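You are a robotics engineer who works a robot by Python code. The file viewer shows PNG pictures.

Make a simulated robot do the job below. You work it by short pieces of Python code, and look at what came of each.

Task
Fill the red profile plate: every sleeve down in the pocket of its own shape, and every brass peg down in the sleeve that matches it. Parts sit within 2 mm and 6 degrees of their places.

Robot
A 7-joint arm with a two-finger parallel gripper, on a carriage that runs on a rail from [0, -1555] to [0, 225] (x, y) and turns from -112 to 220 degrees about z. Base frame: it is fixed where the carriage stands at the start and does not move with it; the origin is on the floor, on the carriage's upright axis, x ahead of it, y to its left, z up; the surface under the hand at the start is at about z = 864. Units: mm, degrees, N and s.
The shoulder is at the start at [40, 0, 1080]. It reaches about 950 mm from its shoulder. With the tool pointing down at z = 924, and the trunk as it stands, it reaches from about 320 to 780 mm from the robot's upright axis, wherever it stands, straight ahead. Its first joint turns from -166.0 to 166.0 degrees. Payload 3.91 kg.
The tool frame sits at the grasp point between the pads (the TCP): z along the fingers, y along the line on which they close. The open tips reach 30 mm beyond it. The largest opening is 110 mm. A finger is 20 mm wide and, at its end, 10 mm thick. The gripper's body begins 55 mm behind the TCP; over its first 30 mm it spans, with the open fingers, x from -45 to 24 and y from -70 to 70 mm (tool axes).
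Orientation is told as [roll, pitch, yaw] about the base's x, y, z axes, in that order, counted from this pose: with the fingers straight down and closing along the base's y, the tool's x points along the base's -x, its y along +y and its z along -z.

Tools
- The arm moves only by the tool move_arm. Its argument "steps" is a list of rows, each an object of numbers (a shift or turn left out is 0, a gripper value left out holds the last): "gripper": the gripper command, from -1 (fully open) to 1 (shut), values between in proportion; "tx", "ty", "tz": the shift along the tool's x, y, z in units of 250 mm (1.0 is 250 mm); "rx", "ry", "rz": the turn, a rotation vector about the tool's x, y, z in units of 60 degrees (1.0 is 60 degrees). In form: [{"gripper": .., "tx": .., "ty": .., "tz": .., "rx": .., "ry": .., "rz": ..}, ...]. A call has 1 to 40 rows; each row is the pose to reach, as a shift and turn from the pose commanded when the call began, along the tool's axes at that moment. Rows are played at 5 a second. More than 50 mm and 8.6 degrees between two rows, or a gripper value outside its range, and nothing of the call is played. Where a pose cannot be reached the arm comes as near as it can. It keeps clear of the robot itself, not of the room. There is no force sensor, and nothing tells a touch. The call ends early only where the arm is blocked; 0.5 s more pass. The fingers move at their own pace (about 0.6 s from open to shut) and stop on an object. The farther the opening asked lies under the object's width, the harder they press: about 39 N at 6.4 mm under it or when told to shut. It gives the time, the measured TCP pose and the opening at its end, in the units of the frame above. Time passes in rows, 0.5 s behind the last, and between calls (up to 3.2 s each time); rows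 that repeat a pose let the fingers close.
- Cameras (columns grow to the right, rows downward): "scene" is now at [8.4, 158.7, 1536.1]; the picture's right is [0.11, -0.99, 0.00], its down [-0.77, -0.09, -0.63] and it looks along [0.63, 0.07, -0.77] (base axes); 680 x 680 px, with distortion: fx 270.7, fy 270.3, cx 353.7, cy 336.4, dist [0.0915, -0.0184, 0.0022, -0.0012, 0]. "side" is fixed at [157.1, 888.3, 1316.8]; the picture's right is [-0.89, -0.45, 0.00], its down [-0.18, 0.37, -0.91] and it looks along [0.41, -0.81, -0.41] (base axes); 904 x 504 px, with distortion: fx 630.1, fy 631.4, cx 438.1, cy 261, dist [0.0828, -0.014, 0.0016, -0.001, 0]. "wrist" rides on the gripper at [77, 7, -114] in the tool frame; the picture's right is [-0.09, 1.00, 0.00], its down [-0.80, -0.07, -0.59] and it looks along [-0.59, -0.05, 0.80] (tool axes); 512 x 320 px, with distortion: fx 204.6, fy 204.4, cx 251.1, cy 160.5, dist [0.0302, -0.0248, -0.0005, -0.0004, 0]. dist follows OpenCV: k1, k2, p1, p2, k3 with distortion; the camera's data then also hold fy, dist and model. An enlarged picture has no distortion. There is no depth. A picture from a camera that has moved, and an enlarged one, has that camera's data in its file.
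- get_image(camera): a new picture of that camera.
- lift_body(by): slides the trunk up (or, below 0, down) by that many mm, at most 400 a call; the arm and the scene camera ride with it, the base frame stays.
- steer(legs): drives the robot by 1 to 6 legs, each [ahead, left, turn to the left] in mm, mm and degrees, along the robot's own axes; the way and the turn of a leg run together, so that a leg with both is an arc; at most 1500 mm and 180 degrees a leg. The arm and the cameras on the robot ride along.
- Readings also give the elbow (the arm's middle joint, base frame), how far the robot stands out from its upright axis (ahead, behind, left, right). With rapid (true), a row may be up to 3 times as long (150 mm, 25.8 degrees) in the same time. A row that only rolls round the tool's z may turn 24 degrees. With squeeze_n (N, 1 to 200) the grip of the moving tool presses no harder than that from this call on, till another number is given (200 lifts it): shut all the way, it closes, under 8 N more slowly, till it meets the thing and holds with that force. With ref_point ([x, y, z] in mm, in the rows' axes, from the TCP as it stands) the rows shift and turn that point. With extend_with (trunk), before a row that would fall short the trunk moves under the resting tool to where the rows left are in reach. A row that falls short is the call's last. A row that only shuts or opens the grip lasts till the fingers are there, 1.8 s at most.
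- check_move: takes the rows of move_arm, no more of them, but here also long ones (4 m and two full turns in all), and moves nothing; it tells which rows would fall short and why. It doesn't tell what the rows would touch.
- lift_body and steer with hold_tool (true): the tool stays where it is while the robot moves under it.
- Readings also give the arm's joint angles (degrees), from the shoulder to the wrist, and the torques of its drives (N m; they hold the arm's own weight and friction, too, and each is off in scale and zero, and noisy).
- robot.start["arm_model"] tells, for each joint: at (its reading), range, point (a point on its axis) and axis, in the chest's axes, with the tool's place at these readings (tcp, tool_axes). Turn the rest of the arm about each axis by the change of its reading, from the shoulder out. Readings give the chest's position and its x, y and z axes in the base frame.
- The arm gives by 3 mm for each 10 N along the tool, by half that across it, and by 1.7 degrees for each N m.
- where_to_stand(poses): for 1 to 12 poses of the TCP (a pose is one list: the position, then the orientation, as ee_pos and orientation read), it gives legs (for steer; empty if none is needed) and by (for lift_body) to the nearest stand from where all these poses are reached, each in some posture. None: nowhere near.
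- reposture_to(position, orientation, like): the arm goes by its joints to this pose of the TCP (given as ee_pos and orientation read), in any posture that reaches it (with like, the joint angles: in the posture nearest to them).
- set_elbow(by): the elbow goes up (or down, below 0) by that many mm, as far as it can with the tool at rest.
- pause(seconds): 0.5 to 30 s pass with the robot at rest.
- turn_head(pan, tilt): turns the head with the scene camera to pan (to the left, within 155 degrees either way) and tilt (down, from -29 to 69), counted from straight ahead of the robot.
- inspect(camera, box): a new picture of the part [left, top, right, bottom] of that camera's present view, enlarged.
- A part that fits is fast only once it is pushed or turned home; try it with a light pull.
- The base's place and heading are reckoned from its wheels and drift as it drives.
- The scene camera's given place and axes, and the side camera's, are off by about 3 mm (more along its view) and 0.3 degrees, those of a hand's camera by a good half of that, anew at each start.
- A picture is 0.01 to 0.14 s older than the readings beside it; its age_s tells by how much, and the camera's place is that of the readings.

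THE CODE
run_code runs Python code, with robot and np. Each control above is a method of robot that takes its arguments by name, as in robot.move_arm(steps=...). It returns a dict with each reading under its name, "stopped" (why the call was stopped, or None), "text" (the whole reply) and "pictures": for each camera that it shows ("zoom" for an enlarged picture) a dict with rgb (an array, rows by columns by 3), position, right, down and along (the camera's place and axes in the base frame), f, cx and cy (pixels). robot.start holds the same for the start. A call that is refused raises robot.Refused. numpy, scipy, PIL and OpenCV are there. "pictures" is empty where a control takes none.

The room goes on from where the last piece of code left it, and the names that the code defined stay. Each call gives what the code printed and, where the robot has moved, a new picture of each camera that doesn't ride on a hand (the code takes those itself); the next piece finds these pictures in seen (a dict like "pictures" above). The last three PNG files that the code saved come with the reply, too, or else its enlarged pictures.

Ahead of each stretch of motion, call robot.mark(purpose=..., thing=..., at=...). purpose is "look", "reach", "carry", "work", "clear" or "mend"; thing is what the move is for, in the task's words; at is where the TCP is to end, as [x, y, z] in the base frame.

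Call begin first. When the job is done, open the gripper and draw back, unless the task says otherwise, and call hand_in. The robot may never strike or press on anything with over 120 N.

Request:
begin()

```text
The code runs in /workdir/runs/start0.
time: 0.0
ee_pos: [491.7, -90.7, 1192.9]
orientation: [0.1, -0.1, -0.1]
gripper_width: 109.9
joint angles: [6.0, 9.9, -6.1, 94.1, 1.1, 76.0, -12.3]
joint torques: [0.24, -13.3, 0.19, -7.78, -0.05, 0.1, -0.16]
elbow: [142.0, -12.9, 1447.6]
trunk travel left (down, up): [-525.0, 65.0]
robot x, y, heading: [1.6, -1.2, 0.1]
stands out: [538.0, 209.0, 435.0, 1765.0]
chest position: [-0.2, -0.1, 1079.9]
chest axes: [[1.0, 0.0, 0.0], [0.0, 1.0, 0.0], [0.0, 0.0, 1.0]]
head pan, tilt: [6.5, 50.8]
at 0 s; pictures: scene, side
```

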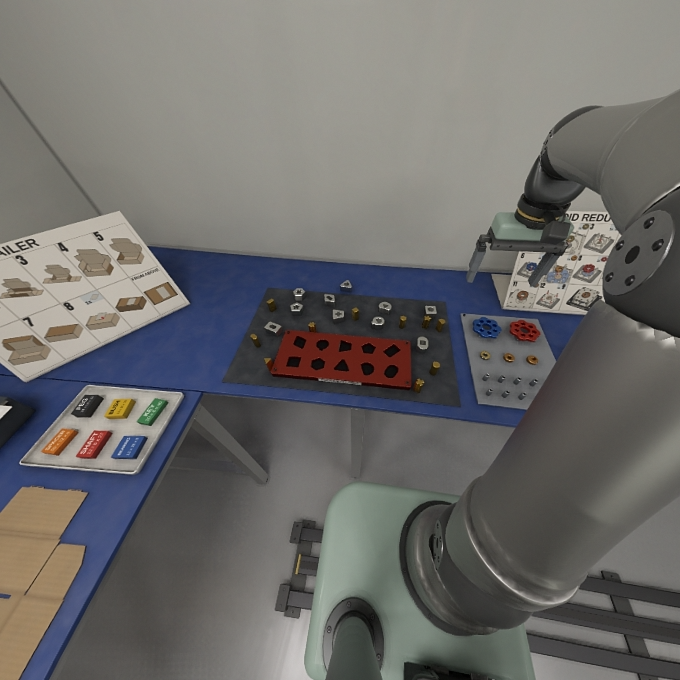

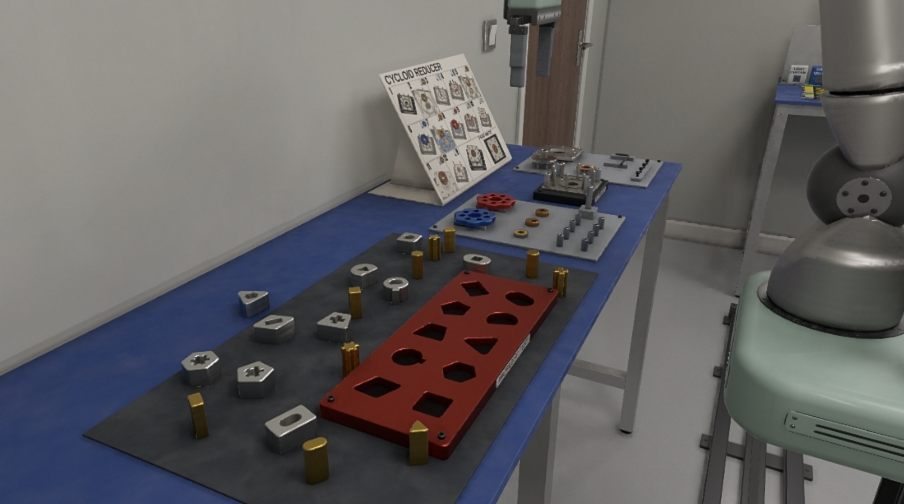

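```python
import json
print(robot.start.keys())
for k,v in robot.start.items():
    if k!='pictures': print(k, v)
for k,v in robot.start['pictures'].items():
    print(k,{a:(b if a!='rgb' else b.shape) for a,b in v.items()})
from PIL import Image
r=robot.inspect(camera='scene',box=[230,265,470,415])
print(r['text'])
z=r['pictures']['zoom']
print({a:(b if a!='rgb' else b.shape) for a,b in z.items()})
Image.fromarray(z['rgb']).save('s0.png')
r=robot.get_image(camera='wrist')
print(r['text'])
z=r['pictures']['wrist']
print({a:(b if a!='rgb' else b.shape) for a,b in z.items()})
Image.fromarray(z['rgb']).save('w0.png')
```

```text
dict_keys(['stopped', 'text', 'time', 'ee_pos', 'orientation', 'gripper_width', 'joint angles', 'joint torques', 'elbow', 'trunk travel left (down, up)', 'robot x, y, heading', 'stands out', 'chest position', 'chest axes', 'head pan, tilt', 'pictures', 'arm_model'])
stopped None
text time: 0.0
ee_pos: [491.7, -90.7, 1192.9]
orientation: [0.1, -0.1, -0.1]
gripper_width: 109.9
joint angles: [6.0, 9.9, -6.1, 94.1, 1.1, 76.0, -12.3]
joint torques: [0.24, -13.3, 0.19, -7.78, -0.05, 0.1, -0.16]
elbow: [142.0, -12.9, 1447.6]
trunk travel left (down, up): [-525.0, 65.0]
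robot x, y, heading: [1.6, -1.2, 0.1]
stands out: [538.0, 209.0, 435.0, 1765.0]
chest position: [-0.2, -0.1, 1079.9]
chest axes: [[1.0, 0.0, 0.0], [0.0, 1.0, 0.0], [0.0, 0.0, 1.0]]
head pan, tilt: [6.5, 50.8]
time 0.0
ee_pos [491.7, -90.7, 1192.9]
orientation [0.1, -0.1, -0.1]
gripper_width 109.9
joint angles [6.0, 9.9, -6.1, 94.1, 1.1, 76.0, -12.3]
joint torques [0.24, -13.3, 0.19, -7.78, -0.05, 0.1, -0.16]
elbow [142.0, -12.9, 1447.6]
trunk travel left (down, up) [-525.0, 65.0]
robot x, y, heading [1.6, -1.2, 0.1]
stands out [538.0, 209.0, 435.0, 1765.0]
chest position [-0.2, -0.1, 1079.9]
chest axes [[1.0, 0.0, 0.0], [0.0, 1.0, 0.0], [0.0, 0.0, 1.0]]
head pan, tilt [6.5, 50.8]
arm_model {'at': [5.95, 9.94, -6.14, 94.1, 1.09, 76.01, -12.25], 'range': [[-164.0, 164.0], [-84.0, 118.0], [-147.0, 147.0], [2.0, 147.0], [-164.0, 164.0], [-115.0, 115.0], [-172.0, 172.0]], 'point': [[40.0, 0.0, -160.0], [40.0, 0.0, 0.0], [59.6, -2.0, 112.3], [141.7, -14.7, 367.8], [260.0, -39.7, 376.6], [492.1, -90.1, 317.5], [492.1, -90.1, 247.5]], 'axis': [[0.0, 0.0, -1.0], [0.1037, 0.9946, 0.0], [0.1718, -0.0179, 0.985], [0.2079, 0.978, -0.0185], [0.9482, -0.2062, -0.2417], [0.2124, 0.9772, 0.0], [0.0, -0.0001, -1.0]], 'slides': [False, False, False, False, False, False, False], 'tcp': [492.1, -90.1, 112.5], 'tool_axes': [[-1.0, 0.0002, 0.0], [0.0002, 1.0, -0.0001], [0.0, -0.0001, -1.0]]}
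scene {'position': array([   8.4,  158.7, 1536.1]), 'right': array([ 0.1138, -0.9935,  0.    ]), 'down': array([-0.7695, -0.0881, -0.6325]), 'along': array([ 0.6284,  0.072 , -0.7746]), 'f': 270.7, 'cx': 353.7, 'cy': 336.4, 'fy': 270.3, 'dist': array([ 0.0915, -0.0184,  0.0022, -0.0012,  0.    ]), 'model': 'radial', 'age_s': 0.111, 'rgb': (680, 680, 3)}
wrist {'position': array([ 416.3,  -82.3, 1307.4]), 'right': array([0.0887, 0.9961, 0.0015]), 'down': array([ 0.8007, -0.0722,  0.5946]), 'along': array([ 0.5924, -0.0515, -0.804 ]), 'f': 204.6, 'cx': 251.1, 'cy': 160.5, 'fy': 204.4, 'dist': array([ 0.0302, -0.0248, -0.0005, -0.0004,  0.    ]), 'model': 'radial', 'age_s': 0.119, 'rgb': (320, 512, 3)}
side {'position': array([ 157.1,  888.3, 1316.8]), 'right': array([-0.8947, -0.4466,  0.    ]), 'down': array([-0.1848,  0.3704, -0.9103]), 'along': array([ 0.4065, -0.8145, -0.4139]), 'f': 630.1, 'cx': 438.1, 'cy': 261.0, 'fy': 631.4, 'dist': array([ 0.0828, -0.014 ,  0.0016, -0.001 ,  0.    ]), 'model': 'radial', 'age_s': 0.112, 'rgb': (504, 904, 3)}
2.88 times; it has an f, cx and cy of its own
{'position': array([   8.4,  158.7, 1536.1]), 'right': array([ 0.1138, -0.9935,  0.    ]), 'down': array([-0.7695, -0.0881, -0.6325]), 'along': array([ 0.6284,  0.072 , -0.7746]), 'f': 779.9, 'cx': 349.6, 'cy': 330.1, 'age_s': 0.111, 'rgb': (680, 680, 3)}
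taken
{'position': array([ 416.3,  -82.3, 1307.4]), 'right': array([0.0887, 0.9961, 0.0015]), 'down': array([ 0.8007, -0.0722,  0.5946]), 'along': array([ 0.5924, -0.0515, -0.804 ]), 'f': 204.6, 'cx': 251.1, 'cy': 160.5, 'fy': 204.4, 'dist': array([ 0.0302, -0.0248, -0.0005, -0.0004,  0.    ]), 'model': 'radial', 'age_s': 0.119, 'rgb': (320, 512, 3)}
at 0 s; pictures: s0.png, w0.png
```

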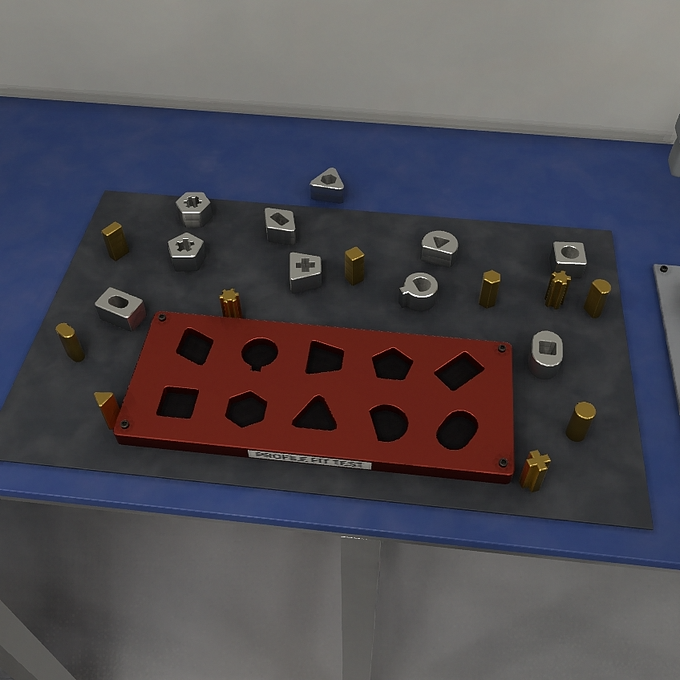

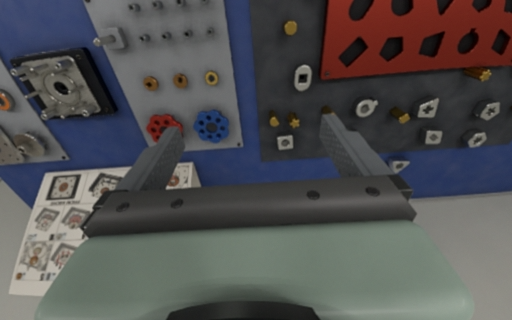

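```python
import pickle, os, cv2
PICS={}
def zoom(cam,box,name=None):
    r=robot.inspect(camera=cam,box=[float(b) for b in box])
    z=r['pictures']['zoom']
    if name:
        PICS[name]=z
        Image.fromarray(z['rgb']).save(name+'.png')
    return z
z=zoom('scene',[240,280,354,394],'sA'); print(z['f'],z['cx'],z['cy'],z['rgb'].shape, z['along'])
z=zoom('scene',[340,290,454,404],'sB'); print(z['f'],z['cx'],z['cy'],z['rgb'].shape, z['along'])
z=zoom('scene',[285,265,399,379],'sC'); print(z['f'],z['cx'],z['cy'],z['rgb'].shape, z['along'])
```

```text
1618.5 673.2 336.7 (680, 680, 3) [ 0.6284  0.072  -0.7746]
1620.7 83.9 277.7 (680, 680, 3) [ 0.6284  0.072  -0.7746]
1619.7 408.7 425.6 (680, 680, 3) [ 0.6284  0.072  -0.7746]
at 0 s; pictures: sA.png, sB.png, sC.png
```

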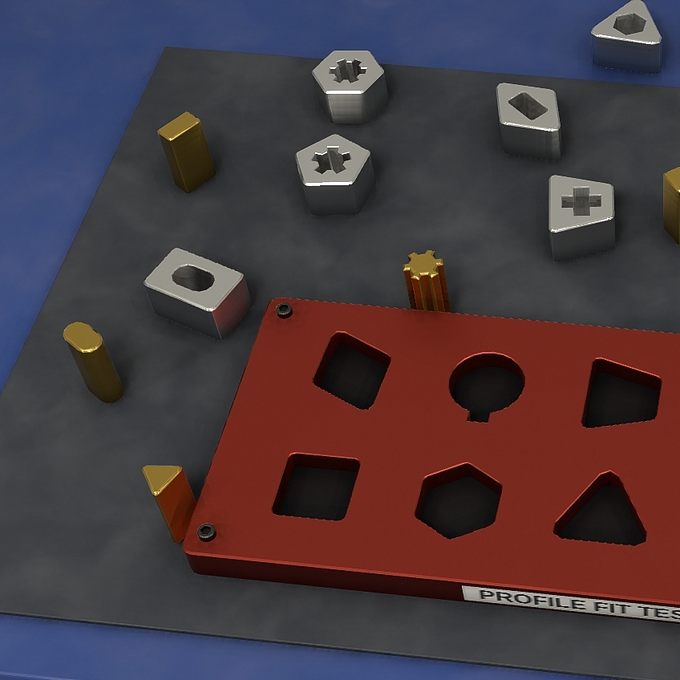

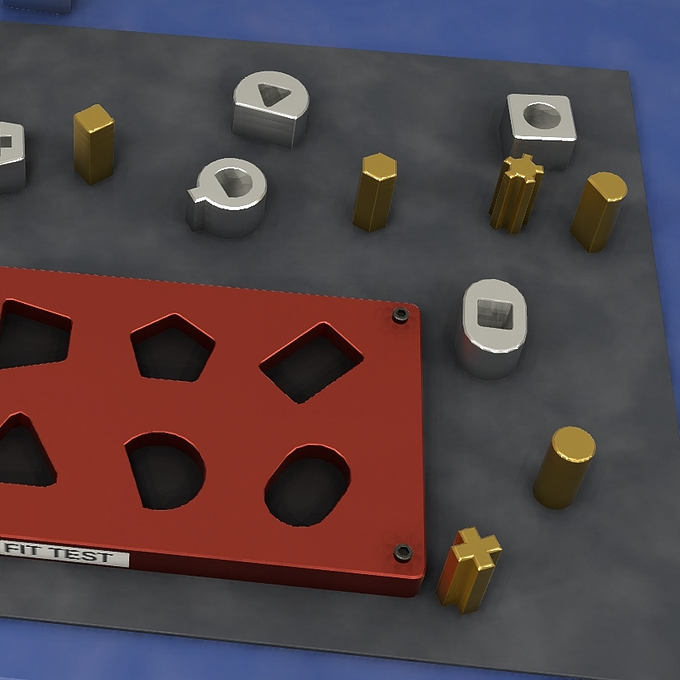

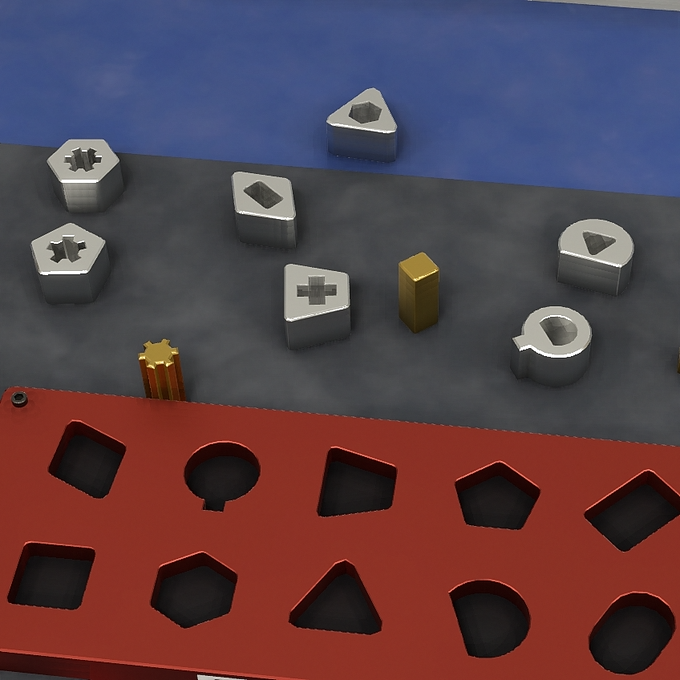

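```python
z=zoom('side',[160,330,340,500],'dA'); print(z['f'],z['cx'],z['cy'],z['rgb'].shape, z['along'])
z=zoom('side',[290,330,490,500],'dB'); print(z['f'],z['cx'],z['cy'],z['rgb'].shape, z['along'])
z=zoom('side',[390,215,590,365],'dC'); print(z['f'],z['cx'],z['cy'],z['rgb'].shape, z['along'])
```

```text
1905.9 1011.3 -204.2 (506, 904, 3) [ 0.4065 -0.8145 -0.4139]
1911.5 596.5 -207.5 (506, 904, 3) [ 0.4065 -0.8145 -0.4139]
2138.1 276.9 155.5 (506, 904, 3) [ 0.4065 -0.8145 -0.4139]
at 0 s; pictures: dA.png, dB.png, dC.png
```

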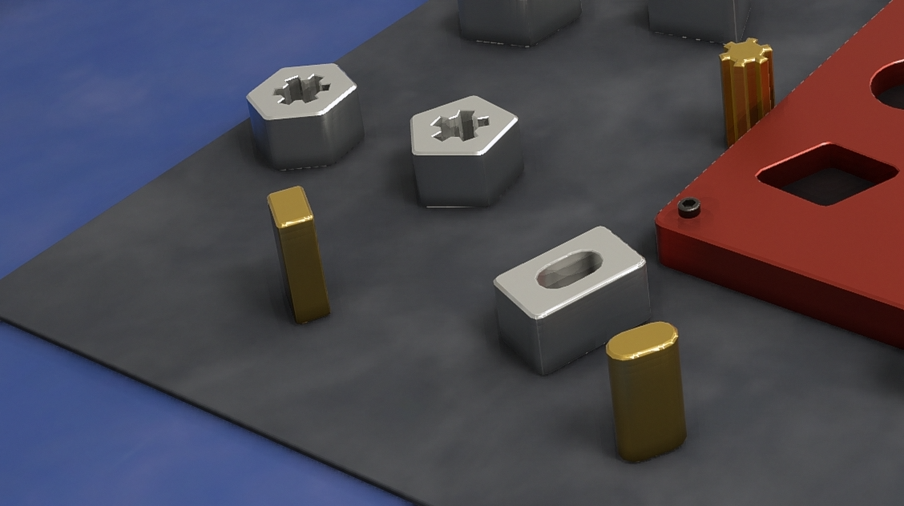

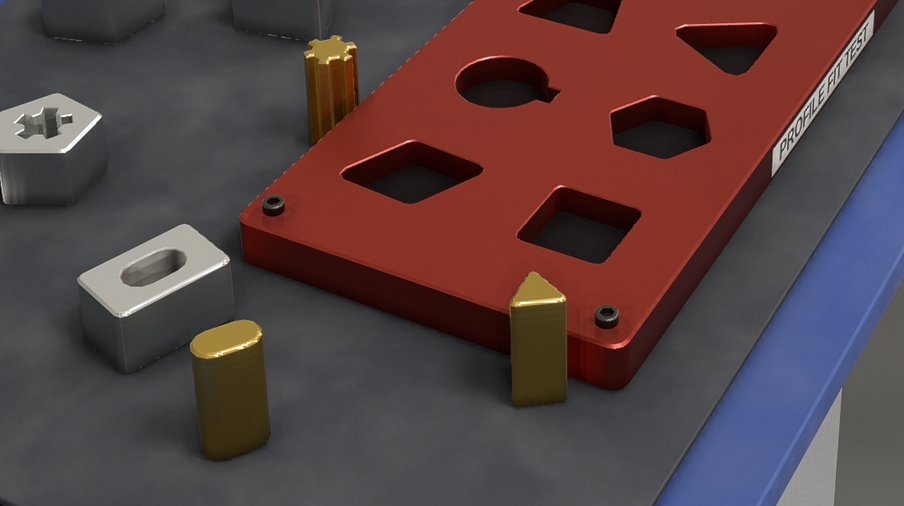

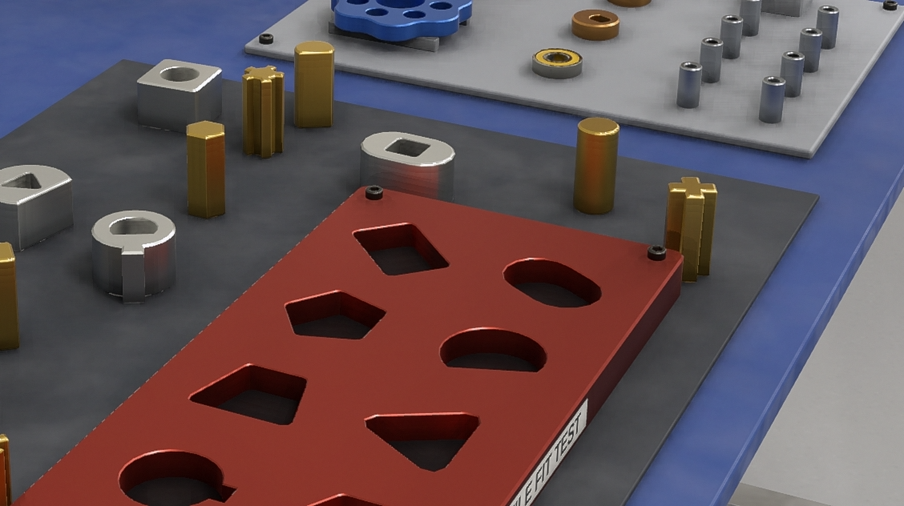

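```python
def ray(z,u,v):
    if 'dist' in z and z.get('dist') is not None:
        K=np.array([[z['f'],0,z['cx']],[0,z.get('fy',z['f']),z['cy']],[0,0,1]])
        p=cv2.undistortPoints(np.array([[[u,v]]],float),K,np.array(z['dist'],float)).ravel()
        x,y=p
    else:
        x=(u-z['cx'])/z['f']; y=(v-z['cy'])/z['f']
    d=x*z['right']+y*z['down']+z['along']
    return np.array(z['position'],float), d/np.linalg.norm(d)
def tri(*obs):
    A=np.zeros((3,3));b=np.zeros(3);rs=[]
    for z,u,v in obs:
        if isinstance(z,str): z=PICS[z]
        o,d=ray(z,u,v); M=np.eye(3)-np.outer(d,d); A+=M; b+=M@o; rs.append((o,M))
    p=np.linalg.solve(A,b)
    return p,[np.linalg.norm(M@(p-o)) for o,M in rs]
def onz(z,u,v,h):
    if isinstance(z,str): z=PICS[z]
    o,d=ray(z,u,v); return o+d*(h-o[2])/d[2]
def proj(z,P):
    if isinstance(z,str): z=PICS[z]
    P=np.asarray(P,float); q=P-z['position']
    x=q@z['right']; y=q@z['down']; w=q@z['along']
    x=x/w;y=y/w
    if z.get('dist') is not None:
        k1,k2,p1,p2,k3=z['dist']; r2=x*x+y*y; c=1+k1*r2+k2*r2*r2+k3*r2**3
        x,y=x*c+2*p1*x*y+p2*(r2+2*x*x), y*c+p1*(r2+2*y*y)+2*p2*x*y
    return np.stack([z['f']*x+z['cx'], z.get('fy',z['f'])*y+z['cy']],-1)
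np.set_printoptions(precision=2,suppress=True,linewidth=150)
for n,a,b in [('scrA',('sA',283,310),('dB',273,202)),('scrB',('sA',206,531),('dB',607,312)),('scrC',('sB',400,315),('dC',374,189)),('scrD',('sB',402,552),('dC',657,250)),
 ('ovalpeg',('sA',83,335),('dA',642,339)),('rectpeg',('sA',179,125),('dA',289,204)),('spl',('sA',424,263),('dA',746,51)),('round',('sB',573,443),('dC',598,124)),
 ('rectsl',('sA',193,278),('dA',570,269)),('hexsl',('sA',348,70),('dA',302,89)),('sqsl',('sB',541,115),('dC',180,73)),
 ('sqpocket',('sA',316,486),('dB',579,223)),('stadpocket',('sB',307,485),('dC',552,282)),
 ('matcorner',('sA',166,46),('dA',-8,295)),('matcorner2',('sB',629,71),('dC',123,60)),('rectsl bottom',('sA',220,338),('dA',650,308))]:
    print(n,*tri(a,b))
```

```text
scrA [524.81 423.04 888.86] [np.float64(2.6148845990082115), np.float64(2.614884599008089)]
scrB [387.8  423.15 888.94] [np.float64(2.978690478649391), np.float64(2.9786904786494977)]
scrC [523.2   57.49 889.49] [np.float64(2.93892591140812), np.float64(2.9389259114080857)]
scrD [386.49  57.84 888.85] [np.float64(3.466993790911422), np.float64(3.466993790911259)]
ovalpeg [480.55 509.53 908.97] [np.float64(3.2546888698931937), np.float64(3.254688869893107)]
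rectpeg [633.67 507.94 909.29] [np.float64(2.6535502726759495), np.float64(2.6535502726758606)]
spl [547.19 350.47 908.87] [np.float64(3.3578788405402324), np.float64(3.35787884054038)]
round [440.49 -17.52 909.73] [np.float64(3.3143698096891283), np.float64(3.31436980968901)]
rectsl [538.49 474.97 891.42] [np.float64(2.965223778309652), np.float64(2.9652237783097)]
hexsl [707.62 432.43 891.84] [np.float64(3.1093773879714286), np.float64(3.109377387971045)]
sqsl [670.46 -21.08 893.15] [np.float64(3.460645941459941), np.float64(3.460645941459945)]
sqpocket [420.75 379.45 885.26] [np.float64(3.0165811537910057), np.float64(3.0165811537909533)]
stadpocket [419.54 101.09 885.41] [np.float64(3.260771620507419), np.float64(3.260771620507402)]
matcorner [737.75 558.27 870.1 ] [np.float64(4.801054505238631), np.float64(4.8010545052385165)]
matcorner2 [742.3  -83.12 865.43] [np.float64(3.554492217602424), np.float64(3.5544922176024034)]
rectsl bottom [517.64 458.99 869.71] [np.float64(2.4488776776142593), np.float64(2.448877677614111)]
at 0 s; pictures: none, as the robot has not moved
```

```python
z=zoom('wrist',[255,0,385,85],'w0a'); print(z['f'],z['cx'],z['cy'],z['rgb'].shape)
z=zoom('wrist',[380,0,512,100],'w0b'); print(z['f'],z['cx'],z['cy'],z['rgb'].shape)
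z=zoom('wrist',[260,85,390,170],'w0c'); print(z['f'],z['cx'],z['cy'],z['rgb'].shape)
for n,p in dict(tri=('sC',365,112),hexs=('sC',83,160),pent=('sC',67,248),rh=('sC',263,194),trap=('sC',316,290),D=('sC',597,242),key=('sC',558,329),sq=('sB',541,115),stad=('sB',494,314),rect=('sA',193,278)).items():
    print(n,onz(*p,891))
for n,p in dict(tri=('sA',161,477),oval=('sA',83,335),rect=('sA',179,125),spl=('sA',424,263),sq=('sB',94,117),hexp=('sB',379,165),spl2=('sB',523,167),D=('sB',607,186),rnd=('sB',573,443),cross=('sB',477,548)).items():
    print(n,onz(*p,909))
```

```text
771.5 -2.8 602.3 (320, 512, 3)
532.5 -298.3 476.1 (320, 512, 3)
772.4 -21.0 284.1 (320, 512, 3)
tri [774.36 273.31 891.  ]
hexs [711.98 433.93 891.  ]
pent [638.43 425.11 891.  ]
rh [695.02 322.74 891.  ]
trap [621.91 280.49 891.  ]
D [677.32 127.94 891.  ]
key [607.89 146.16 891.  ]
sq [677.67 -22.16 891.  ]
stad [531.8   10.37 891.  ]
rect [542.69 476.21 891.  ]
tri [405.85 445.08 909.  ]
oval [484.61 510.67 909.  ]
rect [637.71 509.37 909.  ]
spl [551.52 351.24 909.  ]
sq [629.8  224.37 909.  ]
hexp [611.48  70.49 909.  ]
spl2 [618.69  -5.2  909.  ]
D [609.91 -48.13 909.  ]
rnd [445.04 -18.28 909.  ]
cross [384.38  27.83 909.  ]
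at 0 s; pictures: w0a.png, w0b.png, w0c.png
```

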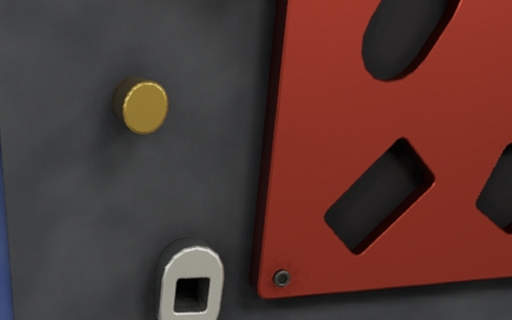

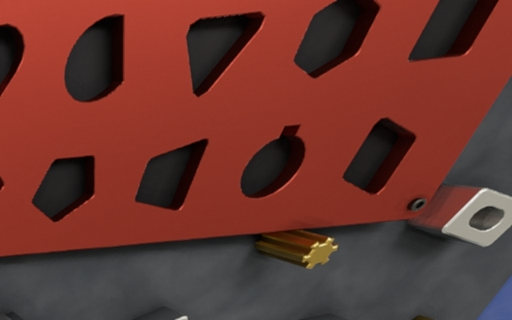

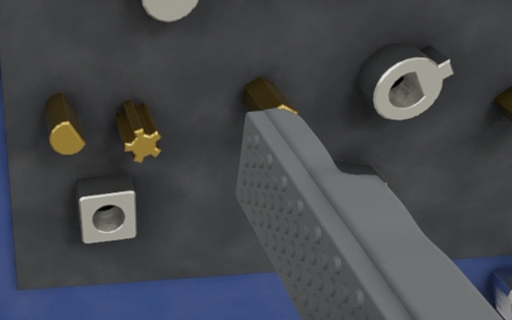

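```python
def zoom_at(cam,P,base=None,mag=6.0,name=None):
    """6x enlargement centred at world point P"""
    if base is None: base=robot.get_image(camera=cam)['pictures'][cam]
    u,v=proj(base,P); H,W=base['rgb'].shape[:2]
    w=W/mag/2; h=H/mag/2
    u=min(max(u,w),W-w); v=min(max(v,h),H-h)
    return zoom(cam,[u-w,v-h,u+w,v+h],name)
def ortho(z,c,h,half=30,res=0.1):
    """top view: image up = +x, image left = +y"""
    n=int(2*half/res)
    g=(np.arange(n)-(n-1)/2)*res
    X=c[0]-g[:,None]+0*g[None,:]; Y=c[1]-g[None,:]+0*g[:,None]
    uv=proj(z,np.stack([X,Y,np.full_like(X,h)],-1)).astype(np.float32)
    return cv2.remap(z['rgb'],uv[...,0],uv[...,1],cv2.INTER_CUBIC)
sc=robot.get_image(camera='scene')['pictures']['scene']
SL0=dict(tri=(774.4,273.3),hex=(712,434),pent=(638.4,425.1),rh=(695,322.7),trap=(621.9,280.5),D=(677.3,127.9),key=(607.9,146.2),sq=(677.7,-22.2),stad=(531.8,10.4),rect=(542.7,476.2))
PG0=dict(tri=(405.9,445.1),oval=(484.6,510.7),rect=(637.7,509.4),splA=(551.5,351.2),sq=(629.8,224.4),hex=(611.5,70.5),splB=(618.7,-5.2),D=(609.9,-48.1),rnd=(445,-18.3),cross=(384.4,27.8))
def sheet(ims,labels,cols=5):
    rows=[]
    ims=[cv2.putText(np.ascontiguousarray(i.copy()),l,(4,16),cv2.FONT_HERSHEY_SIMPLEX,0.55,(0,255,0),1) for i,l in zip(ims,labels)]
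    while len(ims)%cols: ims.append(np.zeros_like(ims[0]))
    return np.vstack([np.hstack(ims[i:i+cols]) for i in range(0,len(ims),cols)])
S0={}
ims=[]
for n,c in SL0.items():
    z=zoom_at('scene',[*c,885],sc); S0['s_'+n]=z; ims.append(ortho(z,c,891,30,0.2))
Image.fromarray(sheet(ims,list(SL0))).save('a.png')
ims=[]
for n,c in PG0.items():
    z=zoom_at('scene',[*c,900],sc); S0['p_'+n]=z; ims.append(ortho(z,c,909,15,0.1))
Image.fromarray(sheet(ims,list(PG0))).save('b.png')
PK0=dict(rh=(490,380),key=(490,311),trap=(490,241),pent=(490,171),rect=(490,101),sq=(424,380),hex=(424,311),tri=(424,241),D=(424,171),stad=(424,101))
ims=[]
for n,c in PK0.items():
    z=zoom_at('scene',[*c,885],sc); S0['k_'+n]=z; ims.append(ortho(z,c,885,30,0.2))
Image.fromarray(sheet(ims,list(PK0))).save('c.png')
```

```text
at 0 s; pictures: a.png, b.png, c.png
```

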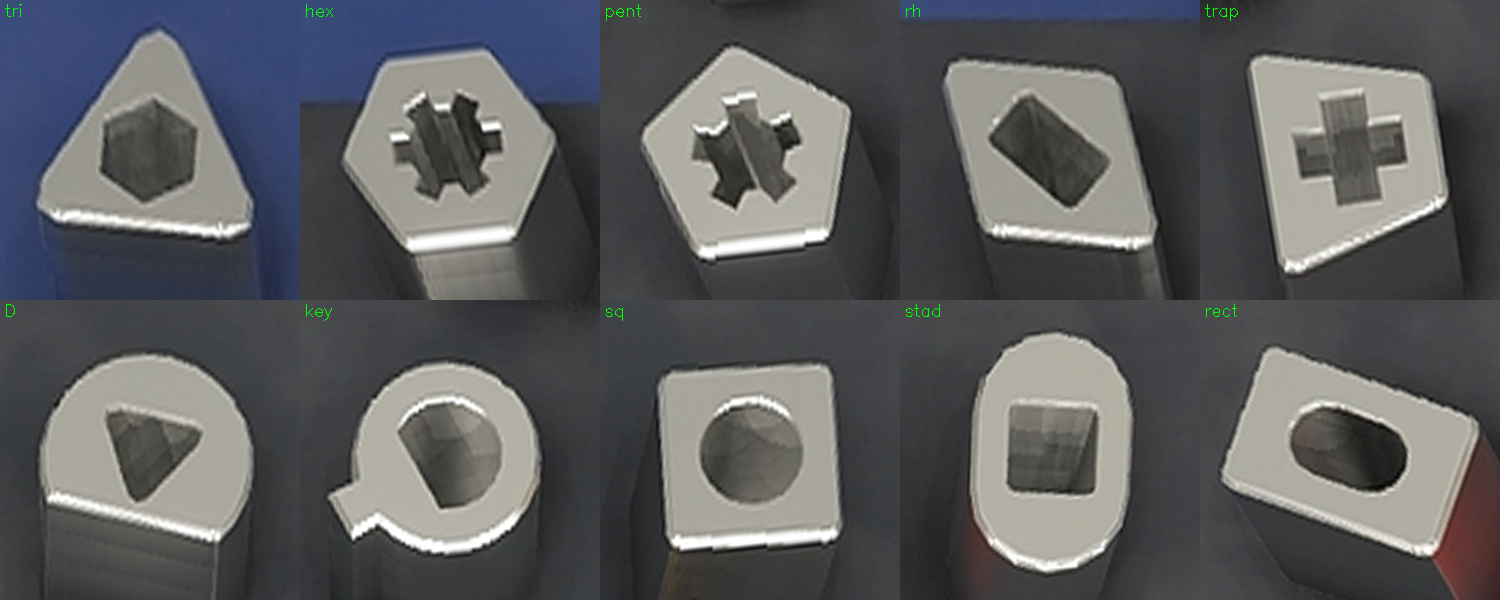

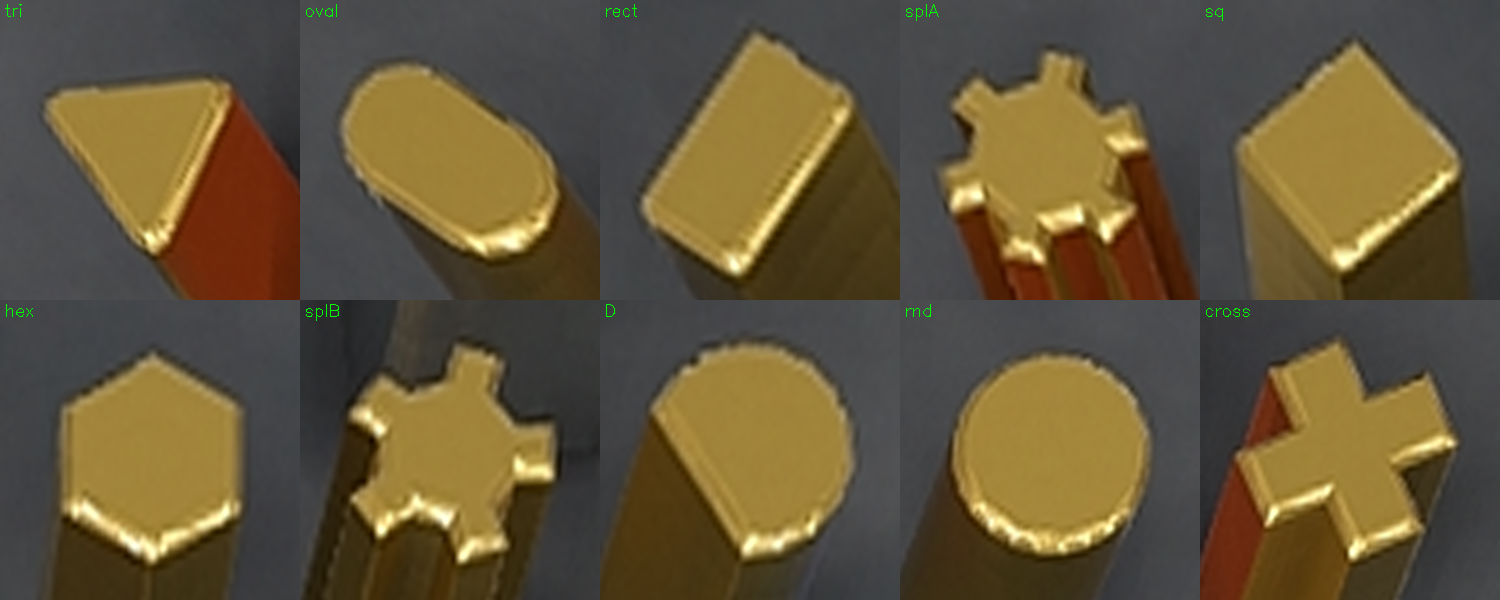

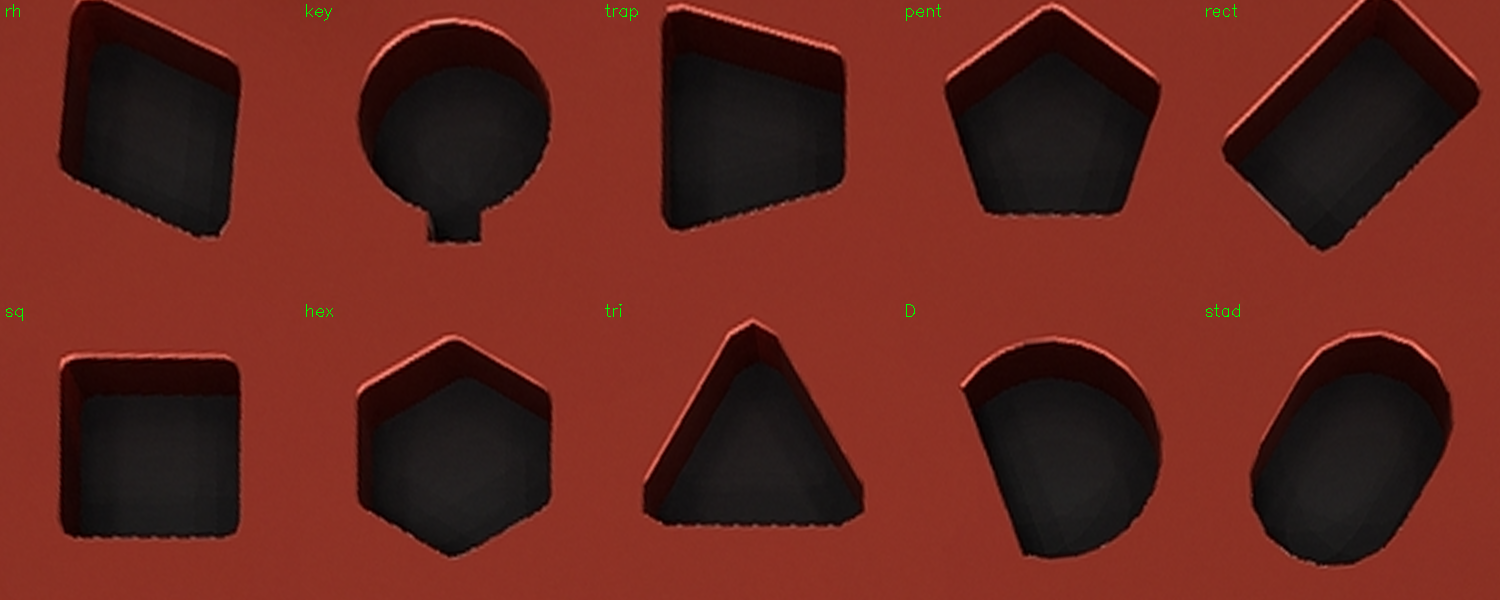

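```python
# keep start-pose wrist enlargements of the plate screws and parts for later calibration
w=robot.get_image(camera='wrist')['pictures']['wrist']
print(robot.where_to_stand(poses=[[774,273,910,0,0,0],[712,434,910,0,0,0],[638,509,925,0,0,0],[610,-48,925,0,0,0],[384,28,925,0,0,0],[424,241,915,0,0,0],[678,-22,910,0,0,0]])['text'])
robot.mark(purpose='reach',thing='sleeves and the red profile plate',at=[492,130,1193])
r=robot.steer(legs=[[0,220,0]])
print(r['text'])
```

```text
legs: None
by: None
time: 1.9
ee_pos: [492.4, 129.8, 1191.9]
orientation: [0.1, -0.1, -0.1]
gripper_width: 109.9
joint angles: [5.9, 9.9, -6.1, 94.1, 1.1, 76.0, -12.2]
joint torques: [-0.1, -13.43, 0.31, -8.69, -0.01, 0.11, -0.18]
elbow: [140.3, 203.7, 1448.6]
trunk travel left (down, up): [-525.0, 65.0]
robot x, y, heading: [-1.2, 222.1, 0.1]
stands out: [538.0, 209.0, 250.0, 1984.0]
chest position: [0.6, 218.9, 1080.4]
chest axes: [[1.0, 0.0, 0.0], [0.0, 1.0, -0.0001], [0.0, 0.0001, 1.0]]
head pan, tilt: [6.5, 50.8]
at 2 s; pictures: scene, side
```

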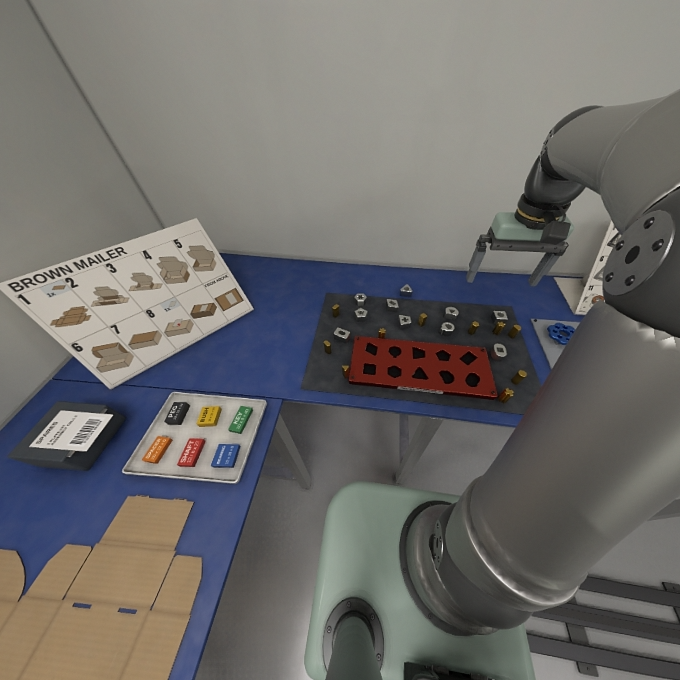

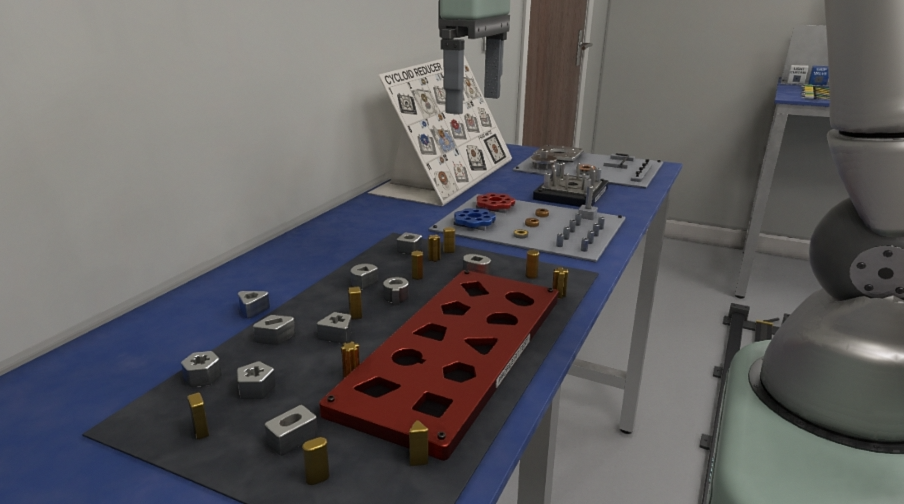

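```python
R1=r
sc=robot.get_image(camera='scene')['pictures']['scene']
sd=robot.get_image(camera='side')['pictures']['side']
w=robot.get_image(camera='wrist')['pictures']['wrist']
print({a:b for a,b in w.items() if a!='rgb'})
print({a:b for a,b in sc.items() if a!='rgb'})
Image.fromarray(w['rgb']).resize((1024,640)).save('w1.png')
S1={};D1={};W1={}
for pre,dct,h in (('s_',SL0,885),('p_',PG0,898),('k_',PK0,885)):
    for n,c in dct.items():
        S1[pre+n]=zoom_at('scene',[*c,h],sc); D1[pre+n]=zoom_at('side',[*c,h],sd)
        u,v=proj(w,[*c,h])
        if 0<u<512 and 0<v<320: W1[pre+n]=zoom_at('wrist',[*c,h],w)
print(list(W1))
ims=[ortho(W1['k_'+n],c,885,30,0.2) for n,c in PK0.items() if 'k_'+n in W1]
Image.fromarray(sheet(ims,[n for n in PK0 if 'k_'+n in W1])).save('c.png')
ims=[ortho(W1['s_'+n],c,891,30,0.2) for n,c in SL0.items() if 's_'+n in W1]
Image.fromarray(sheet(ims,[n for n in SL0 if 's_'+n in W1])).save('a.png')
```

```text
{'position': array([ 415.5,  136.9, 1308.5]), 'right': array([0.09, 1.  , 0.  ]), 'down': array([ 0.8 , -0.07,  0.59]), 'along': array([ 0.59, -0.05, -0.8 ]), 'f': 204.6, 'cx': 251.1, 'cy': 160.5, 'fy': 204.4, 'dist': array([ 0.03, -0.02, -0.  , -0.  ,  0.  ]), 'model': 'radial', 'age_s': 0.113}
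{'position': array([   8.4,  378. , 1536.1]), 'right': array([ 0.11, -0.99,  0.  ]), 'down': array([-0.77, -0.09, -0.63]), 'along': array([ 0.63,  0.07, -0.77]), 'f': 270.7, 'cx': 353.7, 'cy': 336.4, 'fy': 270.3, 'dist': array([ 0.09, -0.02,  0.  , -0.  ,  0.  ]), 'model': 'radial', 'age_s': 0.105}
['s_tri', 's_hex', 's_pent', 's_rh', 's_trap', 's_D', 's_key', 's_sq', 's_stad', 's_rect', 'p_oval', 'p_rect', 'p_splA', 'p_sq', 'p_hex', 'p_splB', 'p_D', 'p_rnd', 'k_rh', 'k_key', 'k_trap', 'k_pent', 'k_rect', 'k_hex', 'k_tri', 'k_D', 'k_stad']
at 2 s; pictures: w1.png, c.png, a.png
```

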